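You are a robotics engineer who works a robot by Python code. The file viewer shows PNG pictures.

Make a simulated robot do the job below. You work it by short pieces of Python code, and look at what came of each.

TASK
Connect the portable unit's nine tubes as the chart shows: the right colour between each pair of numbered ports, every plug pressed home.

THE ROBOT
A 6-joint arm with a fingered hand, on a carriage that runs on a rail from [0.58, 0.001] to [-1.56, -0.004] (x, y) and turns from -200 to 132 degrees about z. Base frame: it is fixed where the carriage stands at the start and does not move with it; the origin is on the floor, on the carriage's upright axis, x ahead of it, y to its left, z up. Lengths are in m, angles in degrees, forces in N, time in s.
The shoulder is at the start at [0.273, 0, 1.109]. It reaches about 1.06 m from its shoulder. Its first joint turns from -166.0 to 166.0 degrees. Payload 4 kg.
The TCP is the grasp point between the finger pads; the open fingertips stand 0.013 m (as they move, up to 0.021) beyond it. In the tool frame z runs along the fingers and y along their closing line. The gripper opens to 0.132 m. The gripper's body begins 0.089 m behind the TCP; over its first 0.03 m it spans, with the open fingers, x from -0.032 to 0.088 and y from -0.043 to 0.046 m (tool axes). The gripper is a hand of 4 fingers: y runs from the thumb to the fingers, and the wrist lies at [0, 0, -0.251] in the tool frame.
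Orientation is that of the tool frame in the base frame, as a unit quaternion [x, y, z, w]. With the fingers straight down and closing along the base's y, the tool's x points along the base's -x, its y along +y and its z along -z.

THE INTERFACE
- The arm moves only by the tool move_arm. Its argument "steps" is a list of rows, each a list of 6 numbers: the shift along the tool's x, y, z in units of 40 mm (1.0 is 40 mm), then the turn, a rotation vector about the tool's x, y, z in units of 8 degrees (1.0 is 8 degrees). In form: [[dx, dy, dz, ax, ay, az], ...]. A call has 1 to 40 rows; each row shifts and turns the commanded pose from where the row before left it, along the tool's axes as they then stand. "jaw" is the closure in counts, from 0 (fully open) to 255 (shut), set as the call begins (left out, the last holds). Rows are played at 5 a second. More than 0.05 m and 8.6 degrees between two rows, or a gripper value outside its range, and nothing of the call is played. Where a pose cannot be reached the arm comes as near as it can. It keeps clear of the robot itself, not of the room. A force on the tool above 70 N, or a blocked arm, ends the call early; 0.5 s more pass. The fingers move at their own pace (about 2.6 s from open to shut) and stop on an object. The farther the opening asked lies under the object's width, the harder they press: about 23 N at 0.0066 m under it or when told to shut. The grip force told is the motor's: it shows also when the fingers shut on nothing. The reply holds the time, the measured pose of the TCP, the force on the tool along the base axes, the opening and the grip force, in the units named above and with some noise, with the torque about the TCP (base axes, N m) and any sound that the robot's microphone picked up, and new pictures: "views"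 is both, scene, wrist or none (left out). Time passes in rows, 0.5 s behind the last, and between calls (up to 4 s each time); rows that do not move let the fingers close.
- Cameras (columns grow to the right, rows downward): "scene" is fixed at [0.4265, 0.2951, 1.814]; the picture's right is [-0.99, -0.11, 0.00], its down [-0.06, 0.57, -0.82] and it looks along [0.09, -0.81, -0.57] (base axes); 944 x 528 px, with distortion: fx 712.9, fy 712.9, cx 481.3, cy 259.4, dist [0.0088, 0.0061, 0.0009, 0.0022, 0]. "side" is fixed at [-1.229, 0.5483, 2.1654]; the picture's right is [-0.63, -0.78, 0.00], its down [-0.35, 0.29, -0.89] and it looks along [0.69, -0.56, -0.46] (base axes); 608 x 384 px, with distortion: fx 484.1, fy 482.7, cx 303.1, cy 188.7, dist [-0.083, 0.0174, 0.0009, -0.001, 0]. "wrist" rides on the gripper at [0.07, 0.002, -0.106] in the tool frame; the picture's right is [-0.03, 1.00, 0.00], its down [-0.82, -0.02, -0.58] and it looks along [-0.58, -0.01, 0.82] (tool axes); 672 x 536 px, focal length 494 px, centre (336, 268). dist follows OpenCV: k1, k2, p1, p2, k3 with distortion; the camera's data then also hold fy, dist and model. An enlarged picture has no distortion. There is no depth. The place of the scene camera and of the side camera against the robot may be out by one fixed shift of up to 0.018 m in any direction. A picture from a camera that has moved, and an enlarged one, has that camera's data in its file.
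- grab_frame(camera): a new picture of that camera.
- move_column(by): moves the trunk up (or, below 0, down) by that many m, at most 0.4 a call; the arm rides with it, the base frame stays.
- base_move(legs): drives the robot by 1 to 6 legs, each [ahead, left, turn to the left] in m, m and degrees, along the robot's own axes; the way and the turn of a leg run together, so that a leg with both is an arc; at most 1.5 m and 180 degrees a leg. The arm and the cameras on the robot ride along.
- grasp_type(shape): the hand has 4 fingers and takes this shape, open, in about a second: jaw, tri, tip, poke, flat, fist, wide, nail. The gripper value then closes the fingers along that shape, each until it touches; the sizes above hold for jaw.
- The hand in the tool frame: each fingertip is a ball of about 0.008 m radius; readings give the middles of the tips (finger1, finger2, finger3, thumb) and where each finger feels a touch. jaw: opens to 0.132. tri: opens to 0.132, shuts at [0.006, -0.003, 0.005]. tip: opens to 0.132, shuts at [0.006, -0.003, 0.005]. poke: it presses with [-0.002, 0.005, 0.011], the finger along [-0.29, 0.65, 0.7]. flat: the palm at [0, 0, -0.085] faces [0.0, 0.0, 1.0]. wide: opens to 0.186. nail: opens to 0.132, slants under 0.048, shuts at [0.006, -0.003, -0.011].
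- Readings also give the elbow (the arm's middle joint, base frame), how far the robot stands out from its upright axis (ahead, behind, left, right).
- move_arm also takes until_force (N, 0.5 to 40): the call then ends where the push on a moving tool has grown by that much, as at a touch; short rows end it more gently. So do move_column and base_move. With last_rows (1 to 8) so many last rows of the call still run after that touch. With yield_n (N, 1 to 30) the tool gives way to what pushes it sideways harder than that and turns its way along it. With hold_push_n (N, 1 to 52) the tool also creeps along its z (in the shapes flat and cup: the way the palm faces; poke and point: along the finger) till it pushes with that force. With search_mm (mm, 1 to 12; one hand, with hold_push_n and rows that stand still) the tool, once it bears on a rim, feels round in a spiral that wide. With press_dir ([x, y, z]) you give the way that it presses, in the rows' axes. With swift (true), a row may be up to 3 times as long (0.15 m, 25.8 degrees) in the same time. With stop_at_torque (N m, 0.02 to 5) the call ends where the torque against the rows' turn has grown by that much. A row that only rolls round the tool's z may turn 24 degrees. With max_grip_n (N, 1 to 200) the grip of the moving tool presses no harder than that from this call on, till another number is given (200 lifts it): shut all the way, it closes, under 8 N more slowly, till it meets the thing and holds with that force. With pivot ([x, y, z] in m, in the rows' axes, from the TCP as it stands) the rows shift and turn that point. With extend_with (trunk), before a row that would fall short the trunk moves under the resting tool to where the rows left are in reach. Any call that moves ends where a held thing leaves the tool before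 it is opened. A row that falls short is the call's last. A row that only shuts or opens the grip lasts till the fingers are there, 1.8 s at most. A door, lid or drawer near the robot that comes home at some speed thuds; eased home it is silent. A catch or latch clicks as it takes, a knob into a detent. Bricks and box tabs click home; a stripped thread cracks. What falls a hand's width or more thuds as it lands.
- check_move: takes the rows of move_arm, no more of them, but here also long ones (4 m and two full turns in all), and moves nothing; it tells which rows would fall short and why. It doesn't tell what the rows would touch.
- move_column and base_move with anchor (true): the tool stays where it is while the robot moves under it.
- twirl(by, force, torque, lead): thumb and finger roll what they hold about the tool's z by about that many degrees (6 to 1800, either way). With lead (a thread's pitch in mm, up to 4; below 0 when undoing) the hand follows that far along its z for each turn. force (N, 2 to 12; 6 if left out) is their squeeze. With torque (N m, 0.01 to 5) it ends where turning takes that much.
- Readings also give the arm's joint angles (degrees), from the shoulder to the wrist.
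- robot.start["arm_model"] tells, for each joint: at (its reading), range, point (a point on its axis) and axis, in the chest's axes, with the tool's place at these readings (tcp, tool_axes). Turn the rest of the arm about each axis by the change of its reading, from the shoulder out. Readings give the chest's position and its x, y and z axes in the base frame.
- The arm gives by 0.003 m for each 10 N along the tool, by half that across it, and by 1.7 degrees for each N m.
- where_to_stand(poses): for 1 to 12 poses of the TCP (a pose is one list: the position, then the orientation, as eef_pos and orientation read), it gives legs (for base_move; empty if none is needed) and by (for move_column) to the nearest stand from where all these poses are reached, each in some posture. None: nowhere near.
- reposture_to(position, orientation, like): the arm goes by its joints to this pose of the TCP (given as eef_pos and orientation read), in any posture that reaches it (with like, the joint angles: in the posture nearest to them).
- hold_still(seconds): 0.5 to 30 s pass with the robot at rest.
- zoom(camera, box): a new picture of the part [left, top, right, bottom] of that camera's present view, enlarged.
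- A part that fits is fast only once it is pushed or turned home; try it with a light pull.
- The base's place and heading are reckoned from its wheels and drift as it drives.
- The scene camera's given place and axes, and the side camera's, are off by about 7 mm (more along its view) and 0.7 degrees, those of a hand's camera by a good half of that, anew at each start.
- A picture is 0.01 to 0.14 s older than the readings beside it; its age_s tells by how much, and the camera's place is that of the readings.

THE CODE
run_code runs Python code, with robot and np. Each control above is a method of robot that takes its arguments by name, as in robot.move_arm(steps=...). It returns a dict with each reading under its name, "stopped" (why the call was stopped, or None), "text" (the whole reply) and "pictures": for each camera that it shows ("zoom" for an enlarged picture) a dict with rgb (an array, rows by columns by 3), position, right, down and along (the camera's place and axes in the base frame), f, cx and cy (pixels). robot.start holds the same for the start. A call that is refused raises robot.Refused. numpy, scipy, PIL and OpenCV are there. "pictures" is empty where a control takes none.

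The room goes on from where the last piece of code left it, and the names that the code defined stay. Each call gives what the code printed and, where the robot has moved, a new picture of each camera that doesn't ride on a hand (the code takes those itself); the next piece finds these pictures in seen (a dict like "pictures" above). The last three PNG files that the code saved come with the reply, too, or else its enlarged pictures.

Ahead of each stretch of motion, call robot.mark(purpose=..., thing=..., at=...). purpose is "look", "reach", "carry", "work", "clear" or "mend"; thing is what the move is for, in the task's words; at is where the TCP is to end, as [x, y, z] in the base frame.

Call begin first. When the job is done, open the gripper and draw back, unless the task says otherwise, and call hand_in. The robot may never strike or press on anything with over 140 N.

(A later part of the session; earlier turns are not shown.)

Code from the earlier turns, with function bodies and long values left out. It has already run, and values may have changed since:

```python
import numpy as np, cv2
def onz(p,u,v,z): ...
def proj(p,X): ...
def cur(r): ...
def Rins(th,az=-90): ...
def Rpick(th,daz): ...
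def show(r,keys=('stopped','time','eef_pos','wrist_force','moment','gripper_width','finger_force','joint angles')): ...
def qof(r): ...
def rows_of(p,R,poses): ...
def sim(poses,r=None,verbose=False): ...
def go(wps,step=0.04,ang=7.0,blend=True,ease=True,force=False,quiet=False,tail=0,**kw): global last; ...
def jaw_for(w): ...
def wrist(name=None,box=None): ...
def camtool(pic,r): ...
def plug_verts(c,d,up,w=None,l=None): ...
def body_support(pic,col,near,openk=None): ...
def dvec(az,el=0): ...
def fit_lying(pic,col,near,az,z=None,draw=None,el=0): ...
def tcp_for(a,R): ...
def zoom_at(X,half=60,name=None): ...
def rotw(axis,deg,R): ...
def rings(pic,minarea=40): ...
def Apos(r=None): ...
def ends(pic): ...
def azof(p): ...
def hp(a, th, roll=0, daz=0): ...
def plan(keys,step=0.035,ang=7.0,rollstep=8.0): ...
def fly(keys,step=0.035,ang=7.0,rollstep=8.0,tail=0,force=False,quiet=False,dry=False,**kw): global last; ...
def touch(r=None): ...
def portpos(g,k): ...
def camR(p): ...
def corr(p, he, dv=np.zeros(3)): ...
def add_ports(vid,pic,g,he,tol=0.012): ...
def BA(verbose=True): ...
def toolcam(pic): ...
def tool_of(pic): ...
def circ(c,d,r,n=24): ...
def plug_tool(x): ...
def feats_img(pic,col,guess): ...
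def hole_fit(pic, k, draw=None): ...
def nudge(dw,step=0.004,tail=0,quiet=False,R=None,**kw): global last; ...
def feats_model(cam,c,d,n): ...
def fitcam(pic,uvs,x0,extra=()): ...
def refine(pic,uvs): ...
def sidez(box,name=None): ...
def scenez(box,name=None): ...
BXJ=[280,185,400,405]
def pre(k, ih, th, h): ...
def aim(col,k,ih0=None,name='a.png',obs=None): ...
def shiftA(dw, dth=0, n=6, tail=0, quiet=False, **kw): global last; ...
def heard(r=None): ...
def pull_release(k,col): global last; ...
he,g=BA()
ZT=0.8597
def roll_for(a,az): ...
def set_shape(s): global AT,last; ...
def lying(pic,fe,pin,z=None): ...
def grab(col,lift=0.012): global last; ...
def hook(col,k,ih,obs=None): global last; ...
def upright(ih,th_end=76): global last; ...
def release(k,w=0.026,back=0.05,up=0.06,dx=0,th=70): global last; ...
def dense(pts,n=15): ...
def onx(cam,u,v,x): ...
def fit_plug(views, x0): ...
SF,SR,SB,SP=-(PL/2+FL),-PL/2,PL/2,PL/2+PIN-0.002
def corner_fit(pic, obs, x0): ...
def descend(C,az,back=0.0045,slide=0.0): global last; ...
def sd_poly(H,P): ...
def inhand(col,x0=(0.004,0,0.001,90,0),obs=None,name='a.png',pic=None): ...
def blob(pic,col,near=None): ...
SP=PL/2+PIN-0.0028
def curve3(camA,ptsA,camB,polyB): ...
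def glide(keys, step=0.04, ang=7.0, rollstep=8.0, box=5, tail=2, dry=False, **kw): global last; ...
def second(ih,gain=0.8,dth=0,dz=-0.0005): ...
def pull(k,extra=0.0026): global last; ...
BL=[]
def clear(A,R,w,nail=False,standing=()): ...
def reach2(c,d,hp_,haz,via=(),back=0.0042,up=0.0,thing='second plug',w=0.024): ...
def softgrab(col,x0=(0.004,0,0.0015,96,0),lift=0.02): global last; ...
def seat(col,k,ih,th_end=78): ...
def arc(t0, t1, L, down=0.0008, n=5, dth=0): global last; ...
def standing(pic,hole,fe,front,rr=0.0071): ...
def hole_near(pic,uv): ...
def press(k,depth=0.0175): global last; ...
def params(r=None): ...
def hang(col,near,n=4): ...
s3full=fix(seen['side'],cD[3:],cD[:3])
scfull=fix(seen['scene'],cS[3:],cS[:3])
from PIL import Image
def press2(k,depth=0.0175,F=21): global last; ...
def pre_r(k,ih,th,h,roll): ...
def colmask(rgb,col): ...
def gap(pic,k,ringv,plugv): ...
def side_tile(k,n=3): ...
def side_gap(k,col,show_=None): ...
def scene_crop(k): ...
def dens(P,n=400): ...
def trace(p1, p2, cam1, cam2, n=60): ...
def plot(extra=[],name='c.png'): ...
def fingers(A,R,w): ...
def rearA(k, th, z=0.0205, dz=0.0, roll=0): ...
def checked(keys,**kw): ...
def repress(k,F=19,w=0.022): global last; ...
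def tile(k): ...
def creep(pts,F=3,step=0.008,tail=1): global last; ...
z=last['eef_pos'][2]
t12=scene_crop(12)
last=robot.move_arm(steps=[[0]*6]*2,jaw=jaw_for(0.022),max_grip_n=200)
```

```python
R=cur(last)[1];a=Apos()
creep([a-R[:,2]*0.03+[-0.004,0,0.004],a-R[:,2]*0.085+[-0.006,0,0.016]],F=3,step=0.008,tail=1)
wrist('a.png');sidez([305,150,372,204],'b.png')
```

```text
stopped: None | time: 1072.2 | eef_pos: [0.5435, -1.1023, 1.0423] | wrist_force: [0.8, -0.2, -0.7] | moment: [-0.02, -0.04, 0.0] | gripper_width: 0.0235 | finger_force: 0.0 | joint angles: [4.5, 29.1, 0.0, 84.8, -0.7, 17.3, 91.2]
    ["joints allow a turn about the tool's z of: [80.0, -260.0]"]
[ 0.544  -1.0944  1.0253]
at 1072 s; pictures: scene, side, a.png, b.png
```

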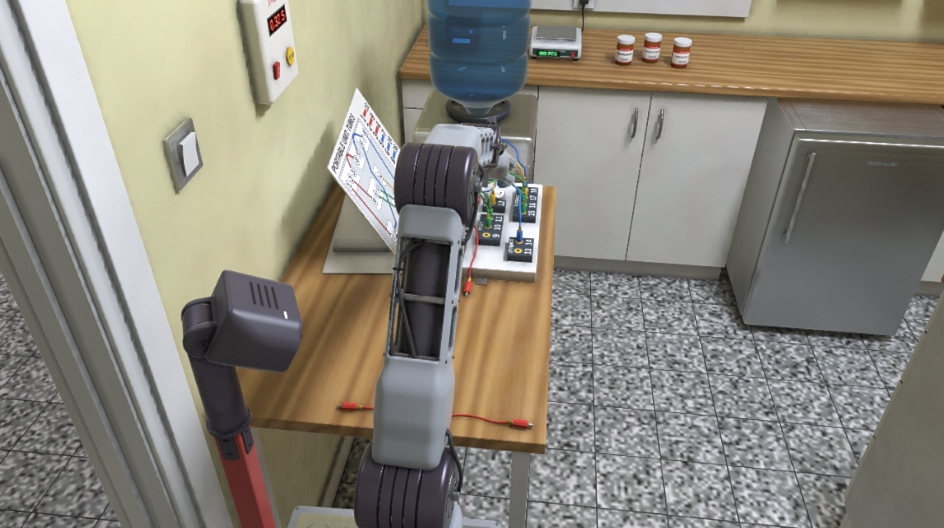

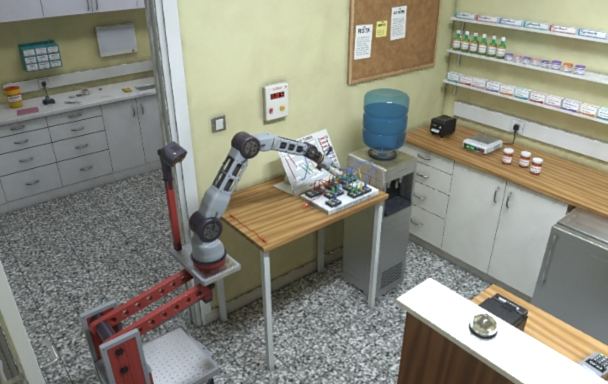

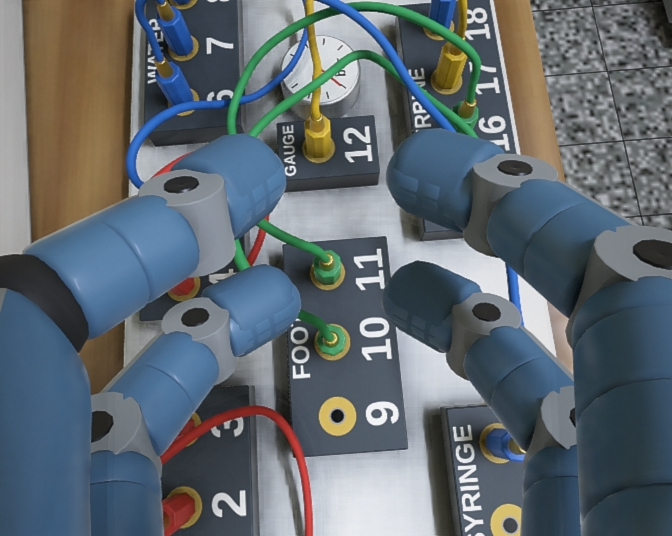

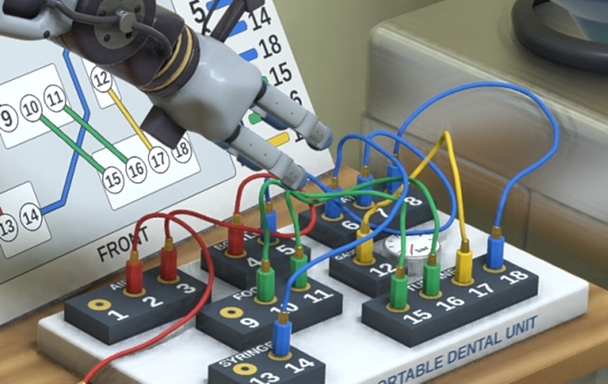

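```python
def sheet(ks,name='a.png',per=6):
    ts=[]
    for q in ks:
        t_=cv2.resize(side_gap(q,'r')[5],(170,310),interpolation=cv2.INTER_CUBIC).copy();cv2.putText(t_,str(q),(3,22),0,0.8,(255,0,255),2);ts.append(t_)
    while len(ts)%per: ts.append(np.zeros_like(ts[0]))
    Image.fromarray(np.concatenate([np.concatenate(ts[i:i+per],1) for i in range(0,len(ts),per)],0)).save(name)
sheet([2,3,4,5,6,7,8,10,11,12,14,15,16,17,18],per=5)
c0=np.array([0.567,-0.908,0.872])
u,v=proj(s3full,c0)[0];bs=[int(u-9),int(v-7),int(u+9),int(v+5)];sd=sidez(bs,'b.png')
u,v=proj(scfull,c0)[0];sc=scenez([int(u-22),int(v-16),int(u+22),int(v+12)],'c.png')
```

```text
at 1072 s; pictures: a.png, b.png, c.png
```

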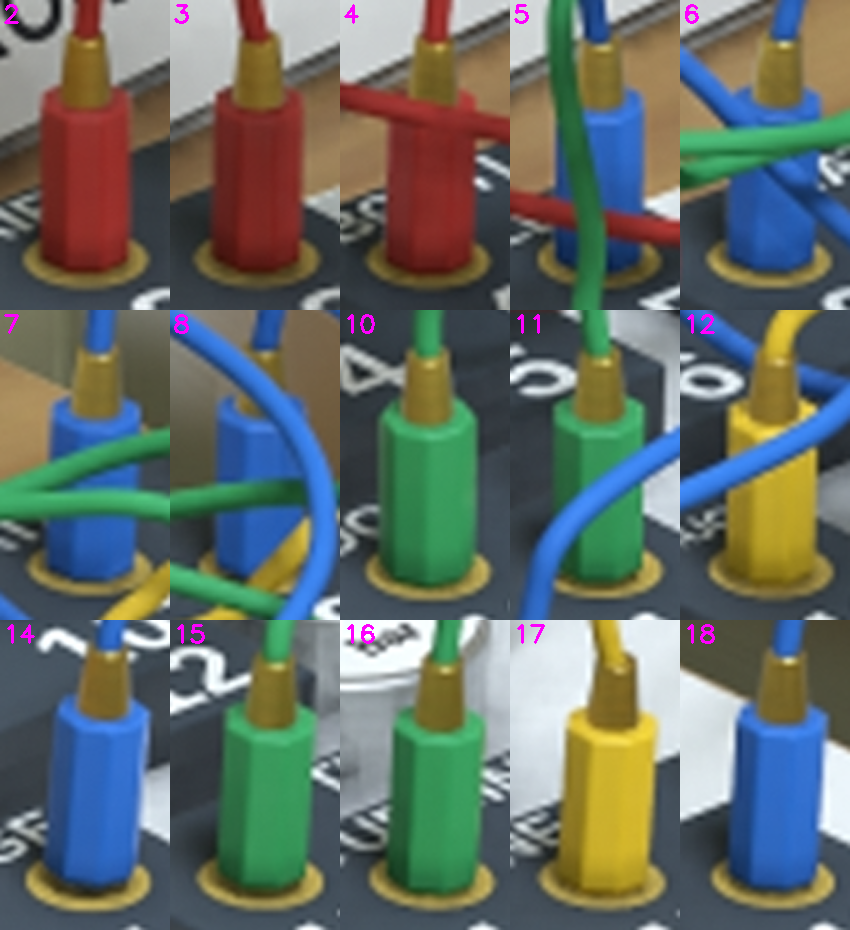

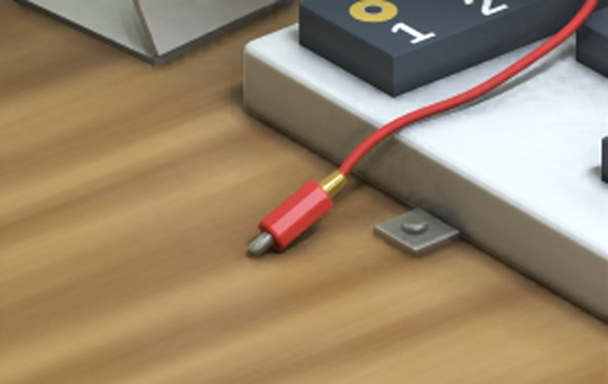

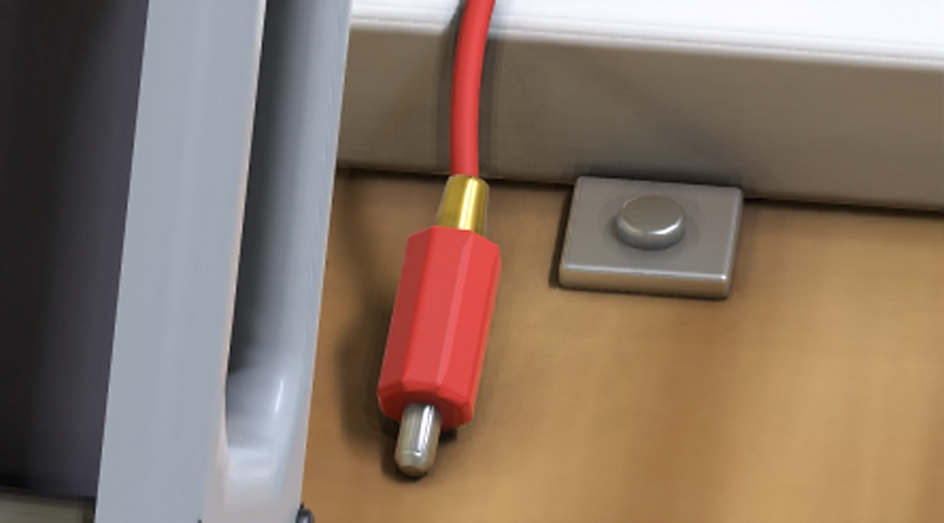

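```python
c,d=fit_plug([(sd,{SF:(340,176),SB:(271,236),SP:(256,248)},3),(sc,{SF:(467,184),SB:(424,408),SP:(414,456)},4)],[0.567,-0.908,0.872,85,20])
az=np.degrees(np.arctan2(d[1],d[0]));print(d)
BL[7]=(np.array([0.433,-1.34,0.85]),np.array([0.67,-0.954,0.888]))
for bk in (0.003,0.0045):
  for pt in (0,5,10,15,20,25,30):
    R=Rpick(90+pt,az);print(bk,pt,clear(c-d*bk-R[:,2]*0.0012,R,0.02))
print(onz(sc,700,50,0.888),onz(sc,400,178,ZT),onz(sc,560,285,ZT),onz(sc,728,297,ZT))
```

```text
centre [ 0.573  -0.9048  0.8699] az,pitch [86.6 24.5] res [ 0.7 -0.4 -0.5 -0.   0.1 -0.3 -0.1 -0.1 -0.2  1.   0.3 -0.5]
[ 0.0544  0.9086 -0.4141]
0.003 0 (np.float64(-0.001), 7, array([ 0.018, -0.034, -0.011]))
0.003 5 (np.float64(0.0002), 7, array([ 0.018, -0.018,  0.006]))
0.003 10 (np.float64(0.0006), 7, array([ 0.018, -0.018,  0.006]))
0.003 15 (np.float64(0.0014), 7, array([ 0.018, -0.018,  0.006]))
0.003 20 (np.float64(0.0024), 7, array([ 0.018, -0.018,  0.006]))
0.003 25 (np.float64(0.0028), 8, array([-0.018, -0.018,  0.006]))
0.003 30 (np.float64(0.0027), 8, array([-0.018, -0.018,  0.006]))
0.0045 0 (np.float64(-0.0023), 7, array([ 0.018, -0.034, -0.011]))
0.0045 5 (np.float64(-0.0012), 7, array([ 0.018, -0.018,  0.006]))
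0.0045 10 (np.float64(-0.0007), 7, array([ 0.018, -0.018,  0.006]))
0.0045 15 (np.float64(0.0), 7, array([ 0.018, -0.018,  0.006]))
0.0045 20 (np.float64(0.0011), 7, array([ 0.018, -0.018,  0.006]))
0.0045 25 (np.float64(0.0023), 7, array([ 0.018, -0.018,  0.006]))
0.0045 30 (np.float64(0.0033), 8, array([-0.018, -0.018,  0.006]))
[ 0.5417 -0.9497  0.888 ] [ 0.5846 -0.9521  0.8597] [ 0.559  -0.9301  0.8597] [ 0.5353 -0.9302  0.8597]
at 1072 s; pictures: none, as the robot has not moved
```

```python
c[2]=0.871;R=Rpick(90+20,az);A=c-d*0.0038-R[:,2]*0.0012
robot.mark(purpose='reach',thing='second plug of the red tube from port 2',at=tcp_for(A,R).tolist())
wps=[hp([0.555,-0.985,1.03],34,0),(tcp_for(A-R[:,2]*0.085,R),R),(tcp_for(A-R[:,2]*0.035,R),R)]
go(wps,step=0.028,ang=5,tail=2,jaw=jaw_for(0.020))
w1=wrist('a.png',[270,110,410,330]);print([proj(corr(w1,he),c+d*s)[0].round(0) for s in (SF,SR,SB,SP)])
```

```text
stopped: None | time: 1075.1 | eef_pos: [0.5718, -0.9117, 0.9173] | wrist_force: [-1.0, -0.2, -0.3] | moment: [0.0, 0.01, 0.02] | gripper_width: 0.0192 | finger_force: 0.0 | joint angles: [2.4, 21.2, 0.0, 106.7, -1.4, 32.0, 93.4]
    ['mean force: [0.01, -0.3, -0.32]', "joints allow a turn about the tool's z of: [80.0, -260.0]"]
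[array([334., 173.]), array([335., 243.]), array([338., 396.]), array([338., 430.])]
at 1075 s; pictures: scene, side, a.png
```

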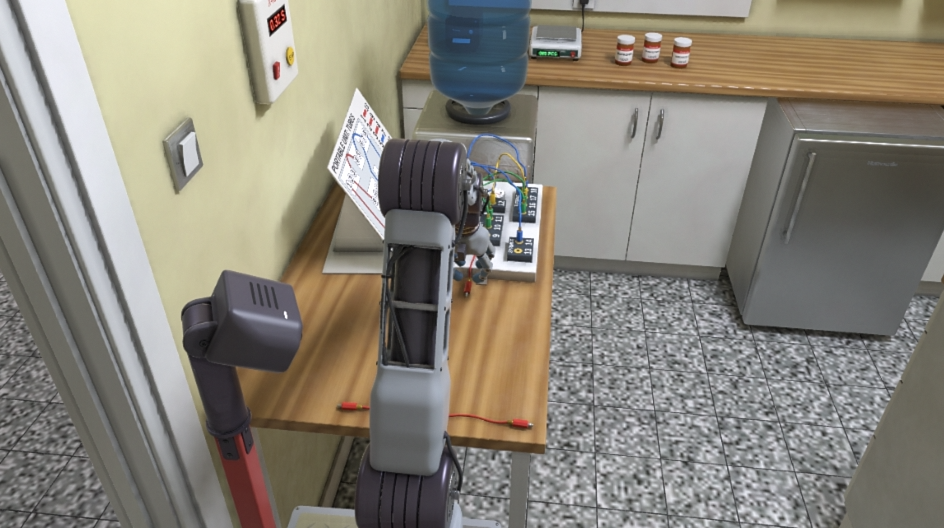

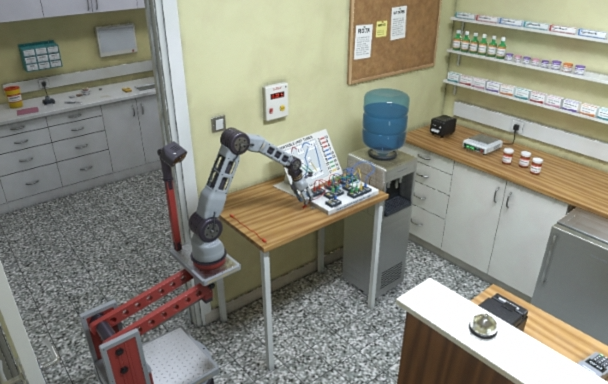

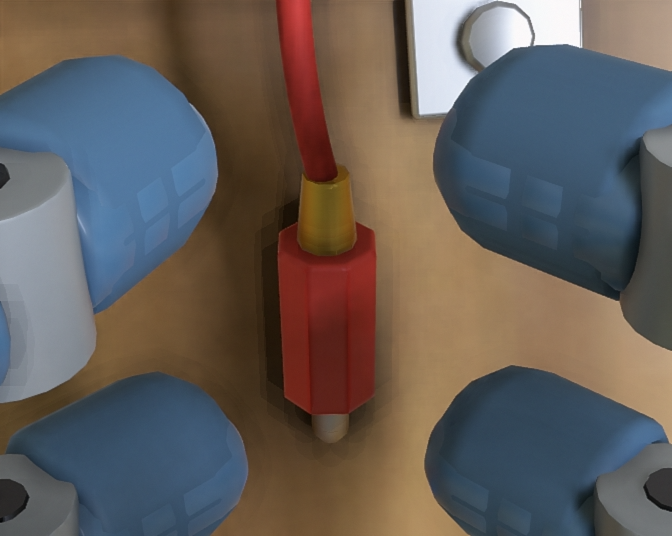

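```python
c1=corr(w1,he)
c,d=fit_plug([(c1,{SF:(326,174),SR:(327,243),SB:(330,393),SP:(331,425)},1.5),(sd,{SF:(340,176),SB:(271,236),SP:(256,248)},3),(sc,{SF:(467,184),SB:(424,408),SP:(414,456)},4)],[0.567,-0.908,0.872,85,20])
A=c-d*0.004-R[:,2]*0.0008
e=A-Apos();print('move',R.T@e)
nudge(e-R[:,2]*0.007,step=0.009,tail=2,quiet=True)
e=A-Apos();print('rest',R.T@e)
nudge(e*np.array([0.7,1,1]),step=0.003,tail=2,until_force=3);print(R.T@(A-Apos()),Apos())
w2=wrist(None,BXJ);sidez(bs,'b.png')
t=inhand('r',x0=(0.004,0,0.0012,85,0),pic=w2,name='a.png')
```

```text
centre [ 0.574  -0.9049  0.8698] az,pitch [86.5 25.7] res [ 0.3  0.1  0.6 -0.5  0.7 -0.6  0.5  0.5  0.1 -0.9 -0.9 -0.1 -0.3 -0.3 -1.8 -0.5 -1.9  1.1 -1.4 -0.2]
move [-0.0008 -0.0019  0.0359]
rest [-0.0003 -0.001   0.007 ]
stopped: None | time: 1077.6 | eef_pos: [0.5727, -0.9237, 0.8856] | wrist_force: [-0.5, -0.4, 0.4] | moment: [0.02, 0.01, -0.05] | gripper_width: 0.0192 | finger_force: 0.1 | joint angles: [2.2, 25.0, 0.0, 106.5, -1.7, 28.5, 93.9]
    ['mean force: [0.0, -0.42, -0.1]', "joints allow a turn about the tool's z of: [80.0, -260.0]"]
[-0.0011 -0.0002  0.002 ] [ 0.5735 -0.9086  0.8745]
in hand [ 0.0027  0.0002  0.0007 83.1695 -0.7766  0.5077] inliers 0.88
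at 1078 s; pictures: scene, side, b.png, a.png
```

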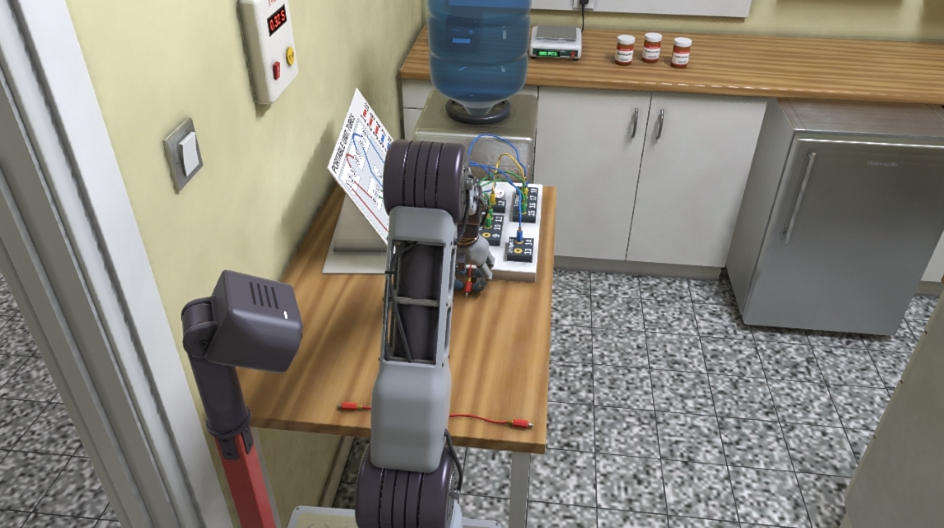

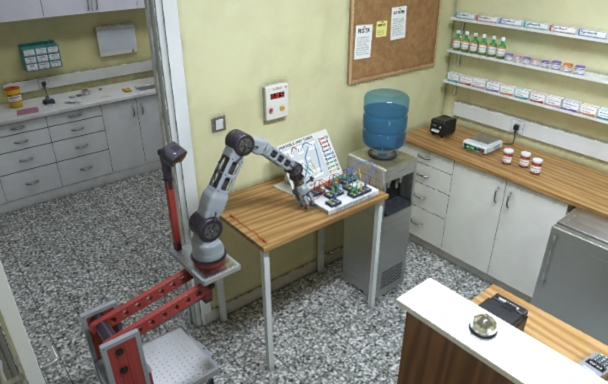

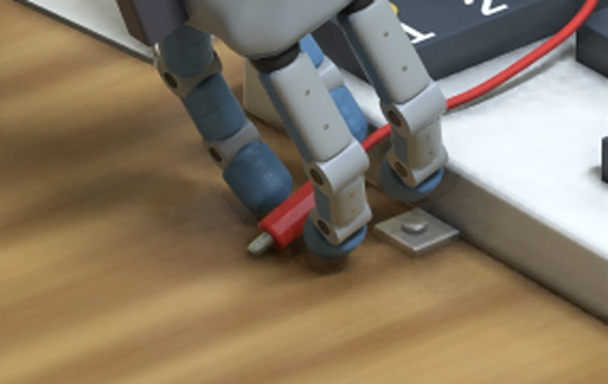

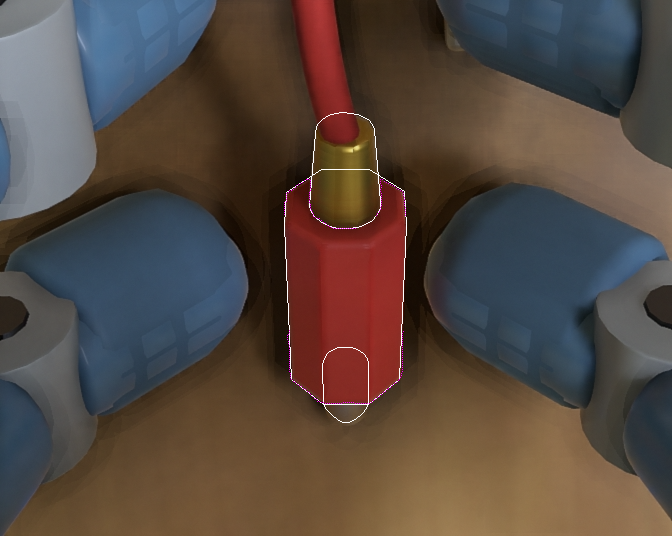

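```python
ih=softgrab('r',x0=(0.004,0,0.0012,84,0));wrist('c.png')
```

```text
stopped: None | time: 1079.2 | eef_pos: [0.5727, -0.9235, 0.8852] | wrist_force: [0.6, -0.6, 0.7] | moment: [-0.03, 0.05, -0.05] | gripper_width: 0.0001 | finger_force: 5.6 | joint angles: [2.2, 25.0, 0.0, 106.5, -1.7, 28.3, 93.9]
    ['mean force: [-0.23, 0.0, 0.3]', 'touch: [-, [-0.018, 0.0067, 0.0059], [-0.0189, -0.0059, 0.0059], -]', "joints allow a turn about the tool's z of: [80.0, -260.0]"]
stopped: None | time: 1080.3 | eef_pos: [0.5731, -0.9239, 0.884] | wrist_force: [0.8, 0.2, 0.0] | moment: [-0.02, -0.03, 0.01] | gripper_width: 0.0001 | finger_force: 23.1 | joint angles: [2.2, 25.0, 0.0, 106.5, -1.7, 28.3, 93.9]
    ['mean force: [-0.06, 0.24, 0.54]', 'touch: [-, [-0.0179, 0.0078, 0.0065], [-0.0192, -0.0068, 0.0054], -]', "joints allow a turn about the tool's z of: [80.0, -260.0]"]
stopped: None | time: 1081.3 | eef_pos: [0.5737, -0.9263, 0.9037] | wrist_force: [0.8, -0.7, -0.4] | moment: [0.02, -0.01, 0.03] | gripper_width: 0.0001 | finger_force: 22.8 | joint angles: [2.2, 23.7, 0.0, 104.9, -1.5, 31.3, 93.8]
    ['touch: [-, [-0.0172, 0.007, 0.0059], [-0.0195, -0.0059, 0.0049], -]', "joints allow a turn about the tool's z of: [80.0, -260.0]"]
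[[0.0187, 0.0062, 0.0045], [-0.0181, 0.0128, 0.0057], [-0.0184, -0.0101, 0.0043], [0.0181, -0.0035, 0.0051]]
in hand [ 0.0037 -0.0001  0.0015 86.7472 -2.9357 -3.1038] inliers 0.95
at 1081 s; pictures: scene, side, a.png, c.png
```

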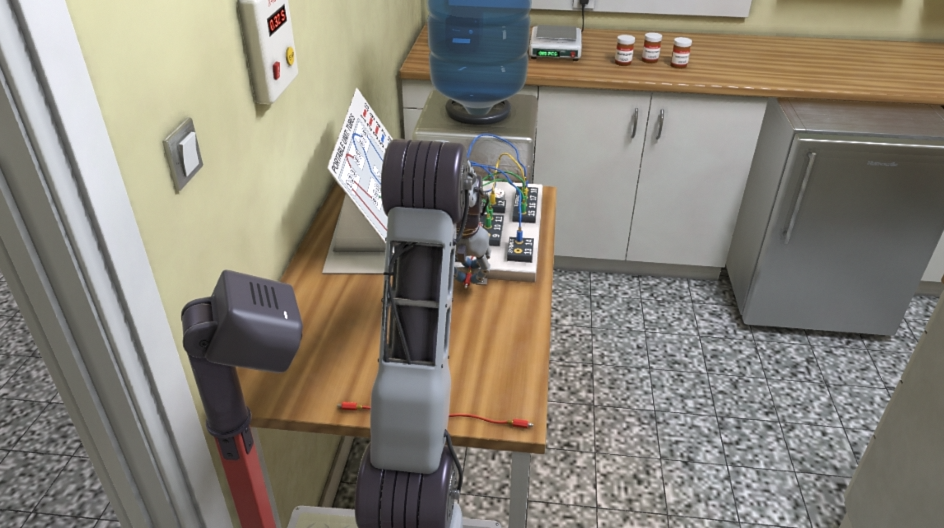

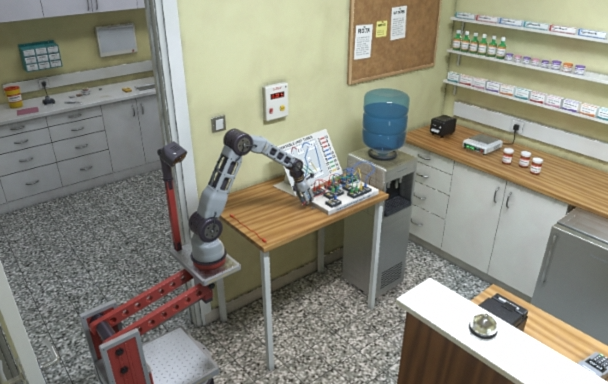

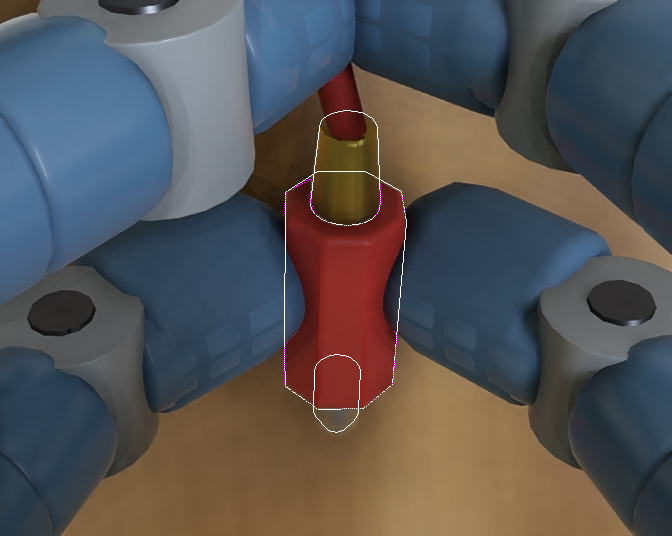

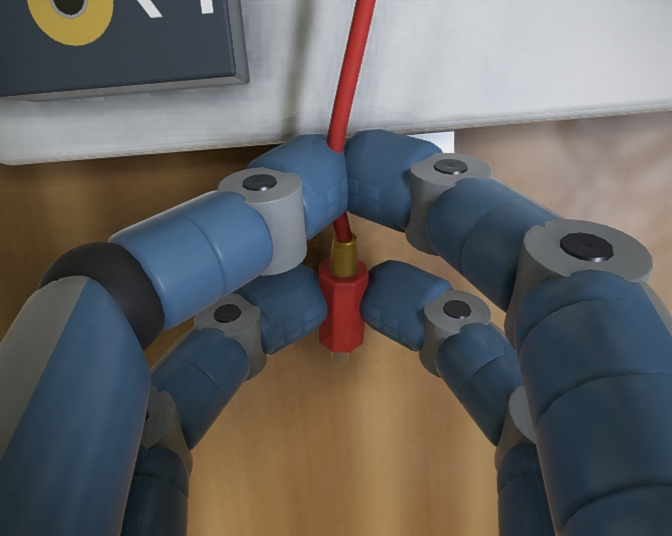

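```python
k=9;TH=86.7;apre,dw=pre_r(9,ih,TH,0.012,-2.7);print(apre,dw)
keys=[([0.572,-0.922,0.955],30,0),([0.566,-0.968,0.995],55,-1),([0.556,-1.025,0.984],78,-2.5),(apre,TH,-2.7)]
print(checked(keys,step=0.02,ang=6))
robot.mark(purpose='carry',thing='red tube, second plug to port 9',at=hp(apre,TH)[0].tolist())
fly(keys,step=0.02,ang=6,tail=2)
ih=aim('r',9,ih);sidez([290,160,370,220],'b.png');wrist('c.png')
```

```text
[ 0.5496 -1.0564  0.9449] [ 0.0042  0.0007 -1.    ]
every row is in reach
fingertips at the last pose, as now bent (base frame): [[0.544, -1.057, 0.981], [0.537, -1.055, 0.945], [0.559, -1.055, 0.944], [0.553, -1.057, 0.98]]
stopped: None | time: 1085.0 | eef_pos: [0.5495, -1.0518, 0.9615] | wrist_force: [-0.8, 0.0, 0.0] | moment: [-0.01, 0.02, -0.06] | gripper_width: 0.0001 | finger_force: 23.0 | joint angles: [4.1, 35.7, 0.0, 116.9, 0.3, -59.1, 87.0]
    ['mean force: [-0.03, 0.23, -0.25]', 'touch: [-, [-0.0178, 0.0073, 0.0059], [-0.0187, -0.0063, 0.0048], -]', "joints allow a turn about the tool's z of: [80.0, -260.0]"]
in hand [ 0.0045 -0.      0.0027 86.771  -2.9263 -1.5695] inliers 0.93
hole [ 0.5499 -1.0588  0.9068] r 0.00909 63 grid [ 0.5498 -1.0579  0.9068] | tip [ 0.548  -1.0583  0.9159] dir [ 0.0029  0.0037 -1.    ] | hole-tip [ 0.002  -0.0005 -0.0091] | pose [ 0.549  -1.0517  0.9611]
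at 1085 s; pictures: scene, side, a.png, b.png, c.png
```

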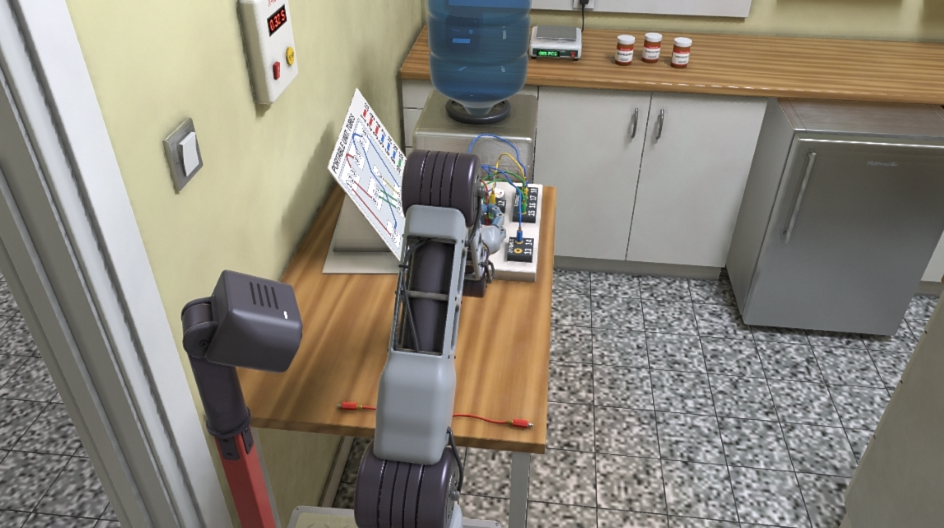

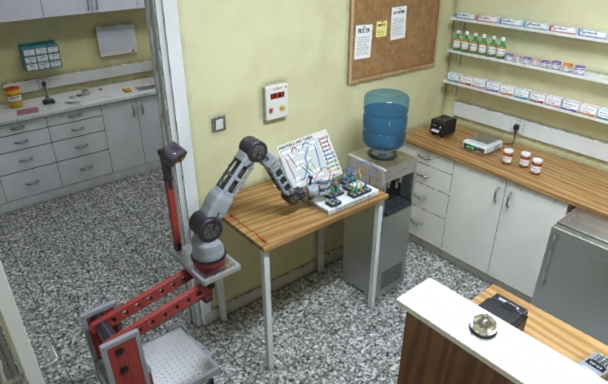

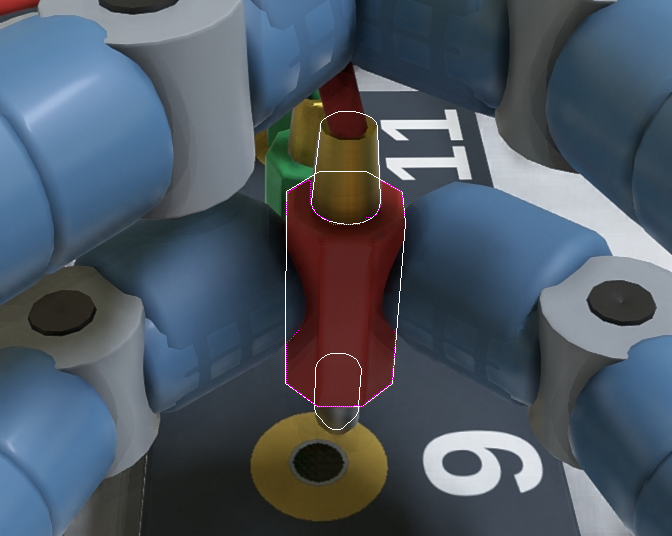

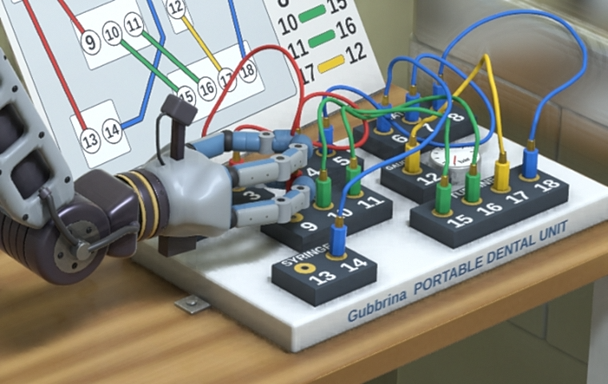

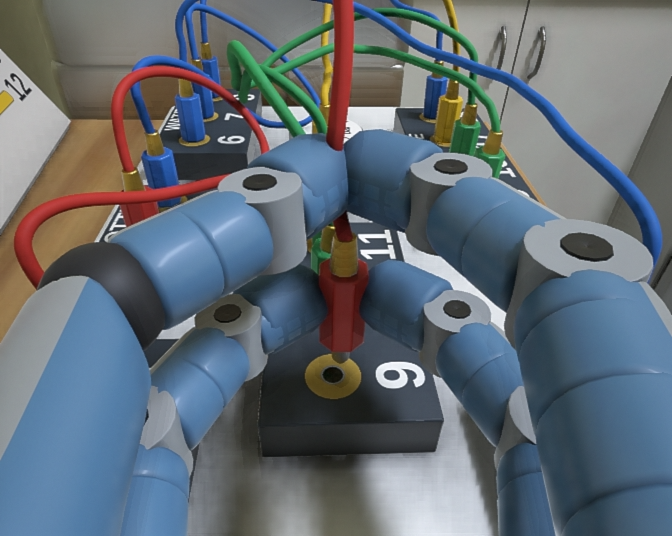

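```python
ih=hook('r',9,ih);dp=ih['hole'][2]-ih['tipw'][2];print('depth',dp,touch());Image.open('a.png').save('b.png')
if 0.001<dp<0.005 and np.hypot(*ih['delta'][:2])<0.003 and np.hypot(*ih['dw'][:2])<0.045:
    sn=press2(9,depth=0.0175)
```

```text
in hand [ 0.0046  0.      0.0027 86.9902 -3.063  -1.2906] inliers 0.92
hole [ 0.551  -1.0582  0.9068] r 0.00902 59 grid [ 0.5498 -1.0579  0.9068] | tip [ 0.5511 -1.0592  0.9109] dir [ 0.0057  0.0108 -0.9999] | hole-tip [-0.0001  0.001  -0.0041] | pose [ 0.5521 -1.0528  0.9562]
stopped: stopped in row 7: the force on the tool changed by as much as was asked; the commanded pose now lies on the row's line, as far along as the tool got | time: 1087.7 | eef_pos: [0.5507, -1.0534, 0.9515] | wrist_force: [-0.4, 0.4, -1.2] | moment: [-0.02, 0.01, 0.01] | gripper_width: 0.0001 | finger_force: 22.9 | joint angles: [3.9, 37.0, 0.0, 116.7, 0.7, -60.2, 86.9]
    ['touch: [-, [-0.0175, 0.0071, 0.0051], [-0.0188, -0.0058, 0.0052], -]', "joints allow a turn about the tool's z of: [80.0, -260.0]", "stopped in row 7: the force on the tool changed by as much as was asked; the commanded pose now lies on the row's line, as far along as the tool got"]
in hand [ 0.0046  0.0001  0.003  84.9947 -2.4419 -1.0964] inliers 0.73
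hole [ 0.5512 -1.0589  0.9068] r 0.0091 55 grid [ 0.5498 -1.0579  0.9068] | tip [ 0.5512 -1.0608  0.9058] dir [-0.0071 -0.0248 -0.9996] | hole-tip [-0.      0.0019  0.001 ] | pose [ 0.5527 -1.0531  0.951 ]
depth 0.0009611898868610025 ['touch: [-, [-0.0175, 0.0071, 0.0051], [-0.0188, -0.0058, 0.0052], -]']
at 1088 s; pictures: scene, side, a.png, b.png
```

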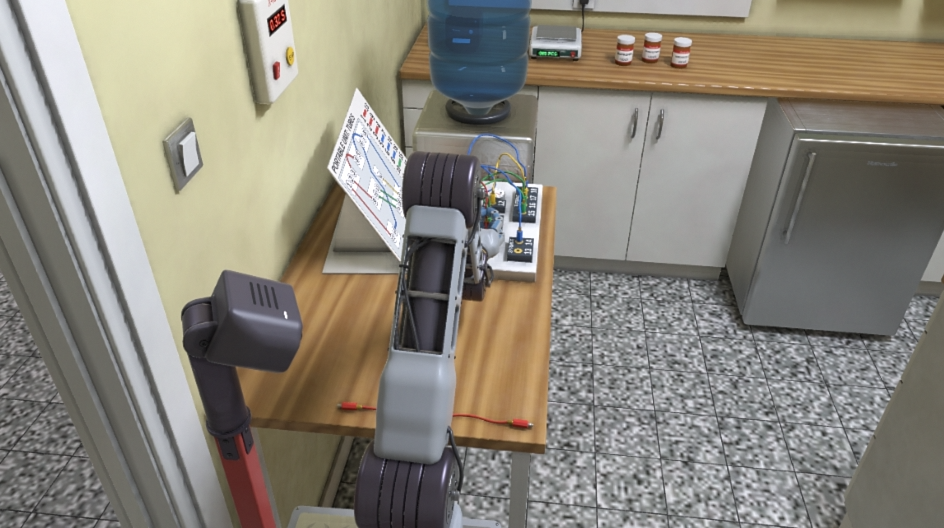

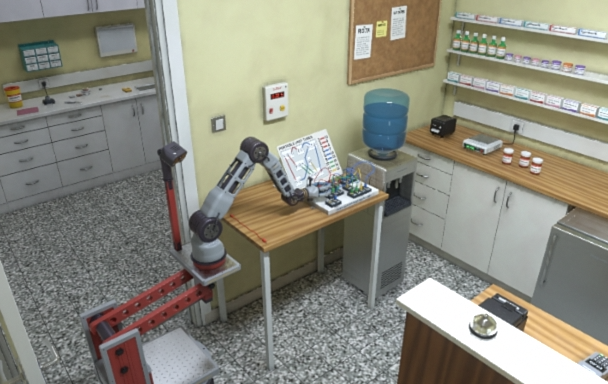

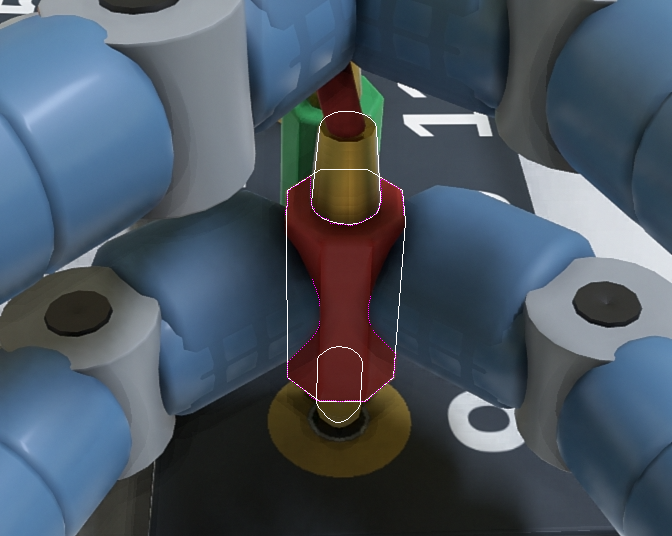

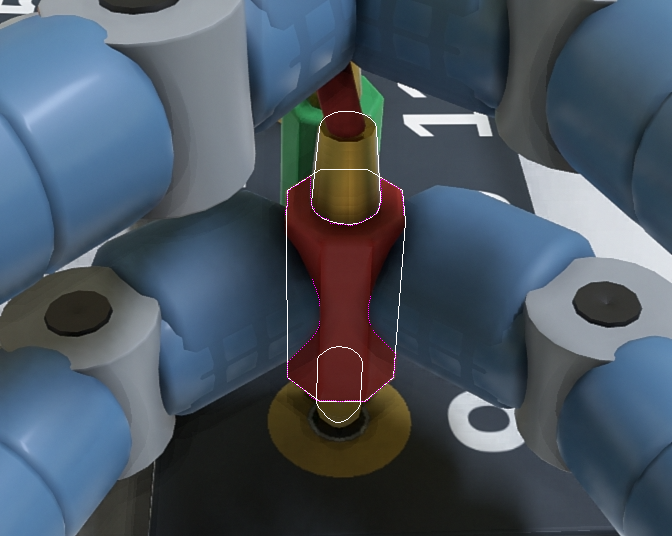

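```python
print(last['fingertips'])
nudge([0,-0.0005,-0.004],step=0.001,until_force=4.5)
ih=aim('r',9,ih,name='b.png');dp=ih['hole'][2]-ih['tipw'][2];print('depth',dp)
if 0.002<dp<0.006 and np.hypot(*ih['dw'][:2])<0.045:
    sn=press2(9,depth=0.0165)
```

```text
[[0.0187, 0.0062, 0.0045], [-0.0177, 0.0103, 0.0051], [-0.0182, -0.0076, 0.0045], [0.0174, -0.0024, 0.0045]]
stopped: None | time: 1088.8 | eef_pos: [0.5506, -1.0529, 0.9507] | wrist_force: [0.9, 0.6, 2.6] | moment: [-0.03, 0.03, -0.02] | gripper_width: 0.0001 | finger_force: 23.3 | joint angles: [3.9, 37.3, 0.0, 116.7, 0.7, -60.5, 86.9]
    ['touch: [-, [-0.0182, 0.0073, 0.0049], [-0.0193, -0.0064, 0.0051], -]', "joints allow a turn about the tool's z of: [80.0, -260.0]"]
in hand [ 0.0042  0.0001  0.0028 85.3111 -2.4127 -0.9522] inliers 0.7
hole [ 0.5505 -1.0595  0.9068] r 0.00925 54 grid [ 0.5498 -1.0579  0.9068] | tip [ 0.5506 -1.0598  0.9057] dir [-0.0059 -0.02   -0.9998] | hole-tip [-0.0001  0.0003  0.0011] | pose [ 0.552  -1.0525  0.9505]
depth 0.0010549317196171248
at 1089 s; pictures: scene, side, b.png
```

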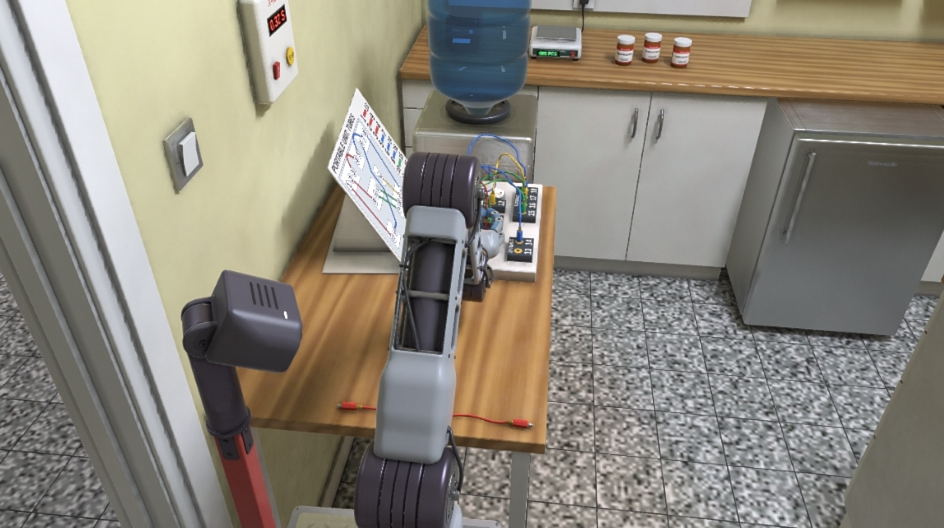

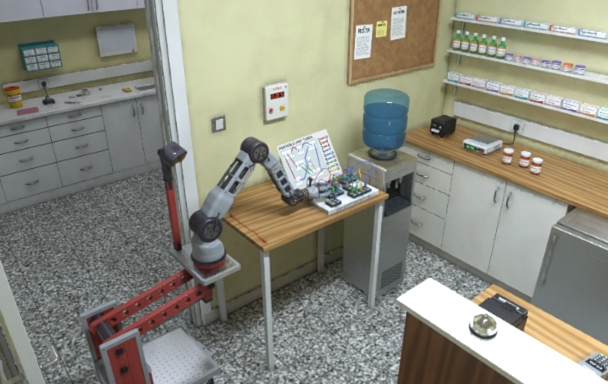

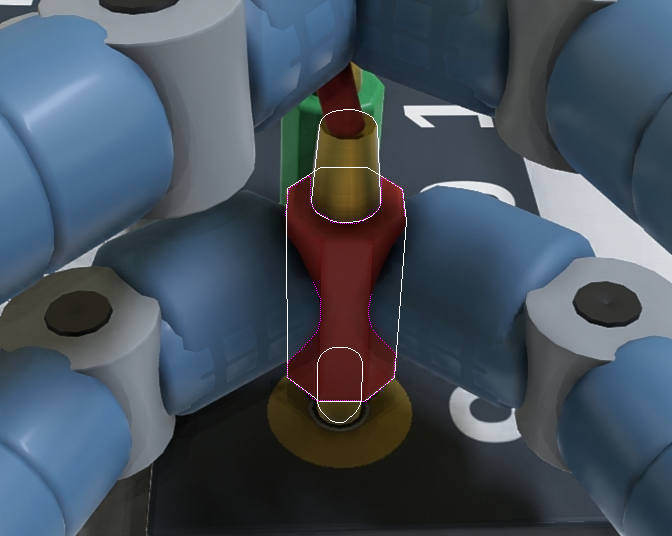

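```python
sn=press2(9,depth=0.016)
```

```text
stopped: None | time: 1091.4 | eef_pos: [0.5519, -1.0523, 0.9405] | wrist_force: [0.9, 2.8, 18.8] | moment: [-0.02, 0.0, 0.0] | gripper_width: 0.0001 | finger_force: 23.2 | joint angles: [3.9, 38.7, 0.0, 116.6, 0.7, -62.5, 86.9]
    ['mean force: [0.47, 2.46, 18.1]', 'touch: [-, [-0.0177, 0.008, 0.0052], [-0.0184, -0.0053, 0.0048], -]', "joints allow a turn about the tool's z of: [80.0, -260.0]", 'heard: snap']
went 0.0102 snap True
at 1091 s; pictures: scene, side, a.png
```

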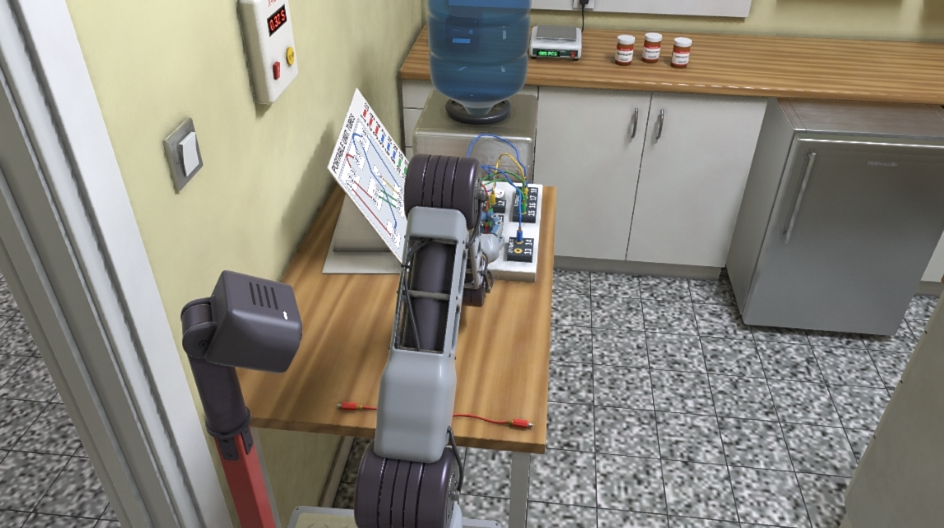

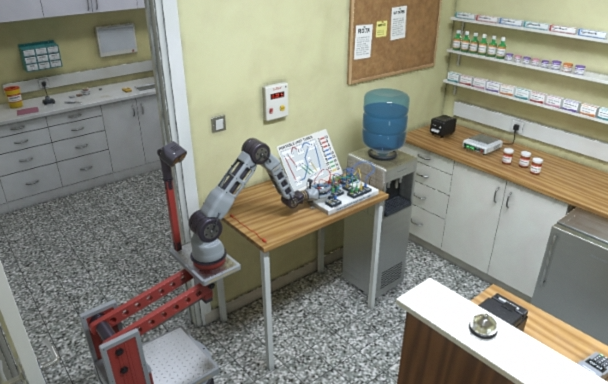

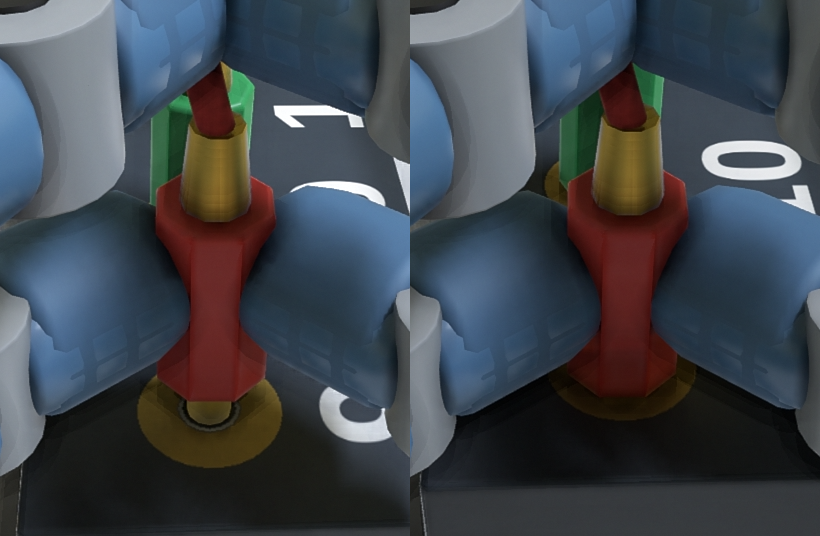

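```python
def trial(k,kk=1900,lift=0.0032):
    # light pull, then back down so that the plug ends flush
    global last
    robot.mark(purpose='work',thing=f'plug in port {k}, light pull',at=list(last['eef_pos']))
    z=last['eef_pos'][2];nudge([0,0,last['mean force'][2]/kk+lift],step=0.004,tail=3,quiet=True);h=heard();F=last['mean force'][2]
    print('pull',F,'rose',round(last['eef_pos'][2]-z,4),h)
    nudge([0,0,-lift-0.003],step=0.003,tail=2,quiet=True);print('settled',last['mean force'][2],round(last['eef_pos'][2]-z,4),heard())
    return not h
ok=trial(9);wrist('a.png',BXJ)
if ok:
    f=dvec(azof(portpos(g,9)));a14=portpos(g,14)+[0,-0.0005,0.0195]
    robot.mark(purpose='clear',thing='red plug in port 9',at=hp(Apos()-f*0.05+[0,0,0.02],82)[0].tolist())
    nudge([0,0,max(0,last['mean force'][2]/1900-0.0005)],jaw=jaw_for(0.024),tail=2,quiet=True);a=Apos()
    fly([(a-f*0.028+[0,0,0.008],85,-2),([0.535,-0.995,0.952],80,0)],step=0.02,quiet=True)
    robot.mark(purpose='reach',thing='blue plug in port 14, to press it fully home',at=hp(a14,80)[0].tolist())
    f=dvec(azof(portpos(g,14)))
    fly([([0.50,-0.985,0.952],80,0),(a14-f*0.042+[0,0,0.016],80,0),(a14-f*0.018+[0,0,0.005],80,0)],step=0.016,tail=2)
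    w=wrist('b.png',[270,150,410,400]);cam=corr(w,he);print(proj(cam,portpos(g,14)),proj(cam,portpos(g,14)+[0,0,0.0277]));sheet([9,2,10,14],'c.png',4)
```

```text
pull -6.16 rose 0.0024 []
settled 3.15 0.0006 []
stopped: None | time: 1098.4 | eef_pos: [0.4757, -1.0197, 0.9506] | wrist_force: [0.4, -1.0, 0.4] | moment: [0.0, -0.05, -0.01] | gripper_width: 0.0243 | finger_force: 0.1 | joint angles: [10.1, 32.0, 0.0, 120.5, 0.5, -52.3, 89.6]
    ['mean force: [-0.43, -0.06, -0.01]', "joints allow a turn about the tool's z of: [80.0, -260.0]"]
[[336.1786 335.7813]] [[332.5151 205.4949]]
at 1098 s; pictures: scene, side, a.png, b.png, c.png
```

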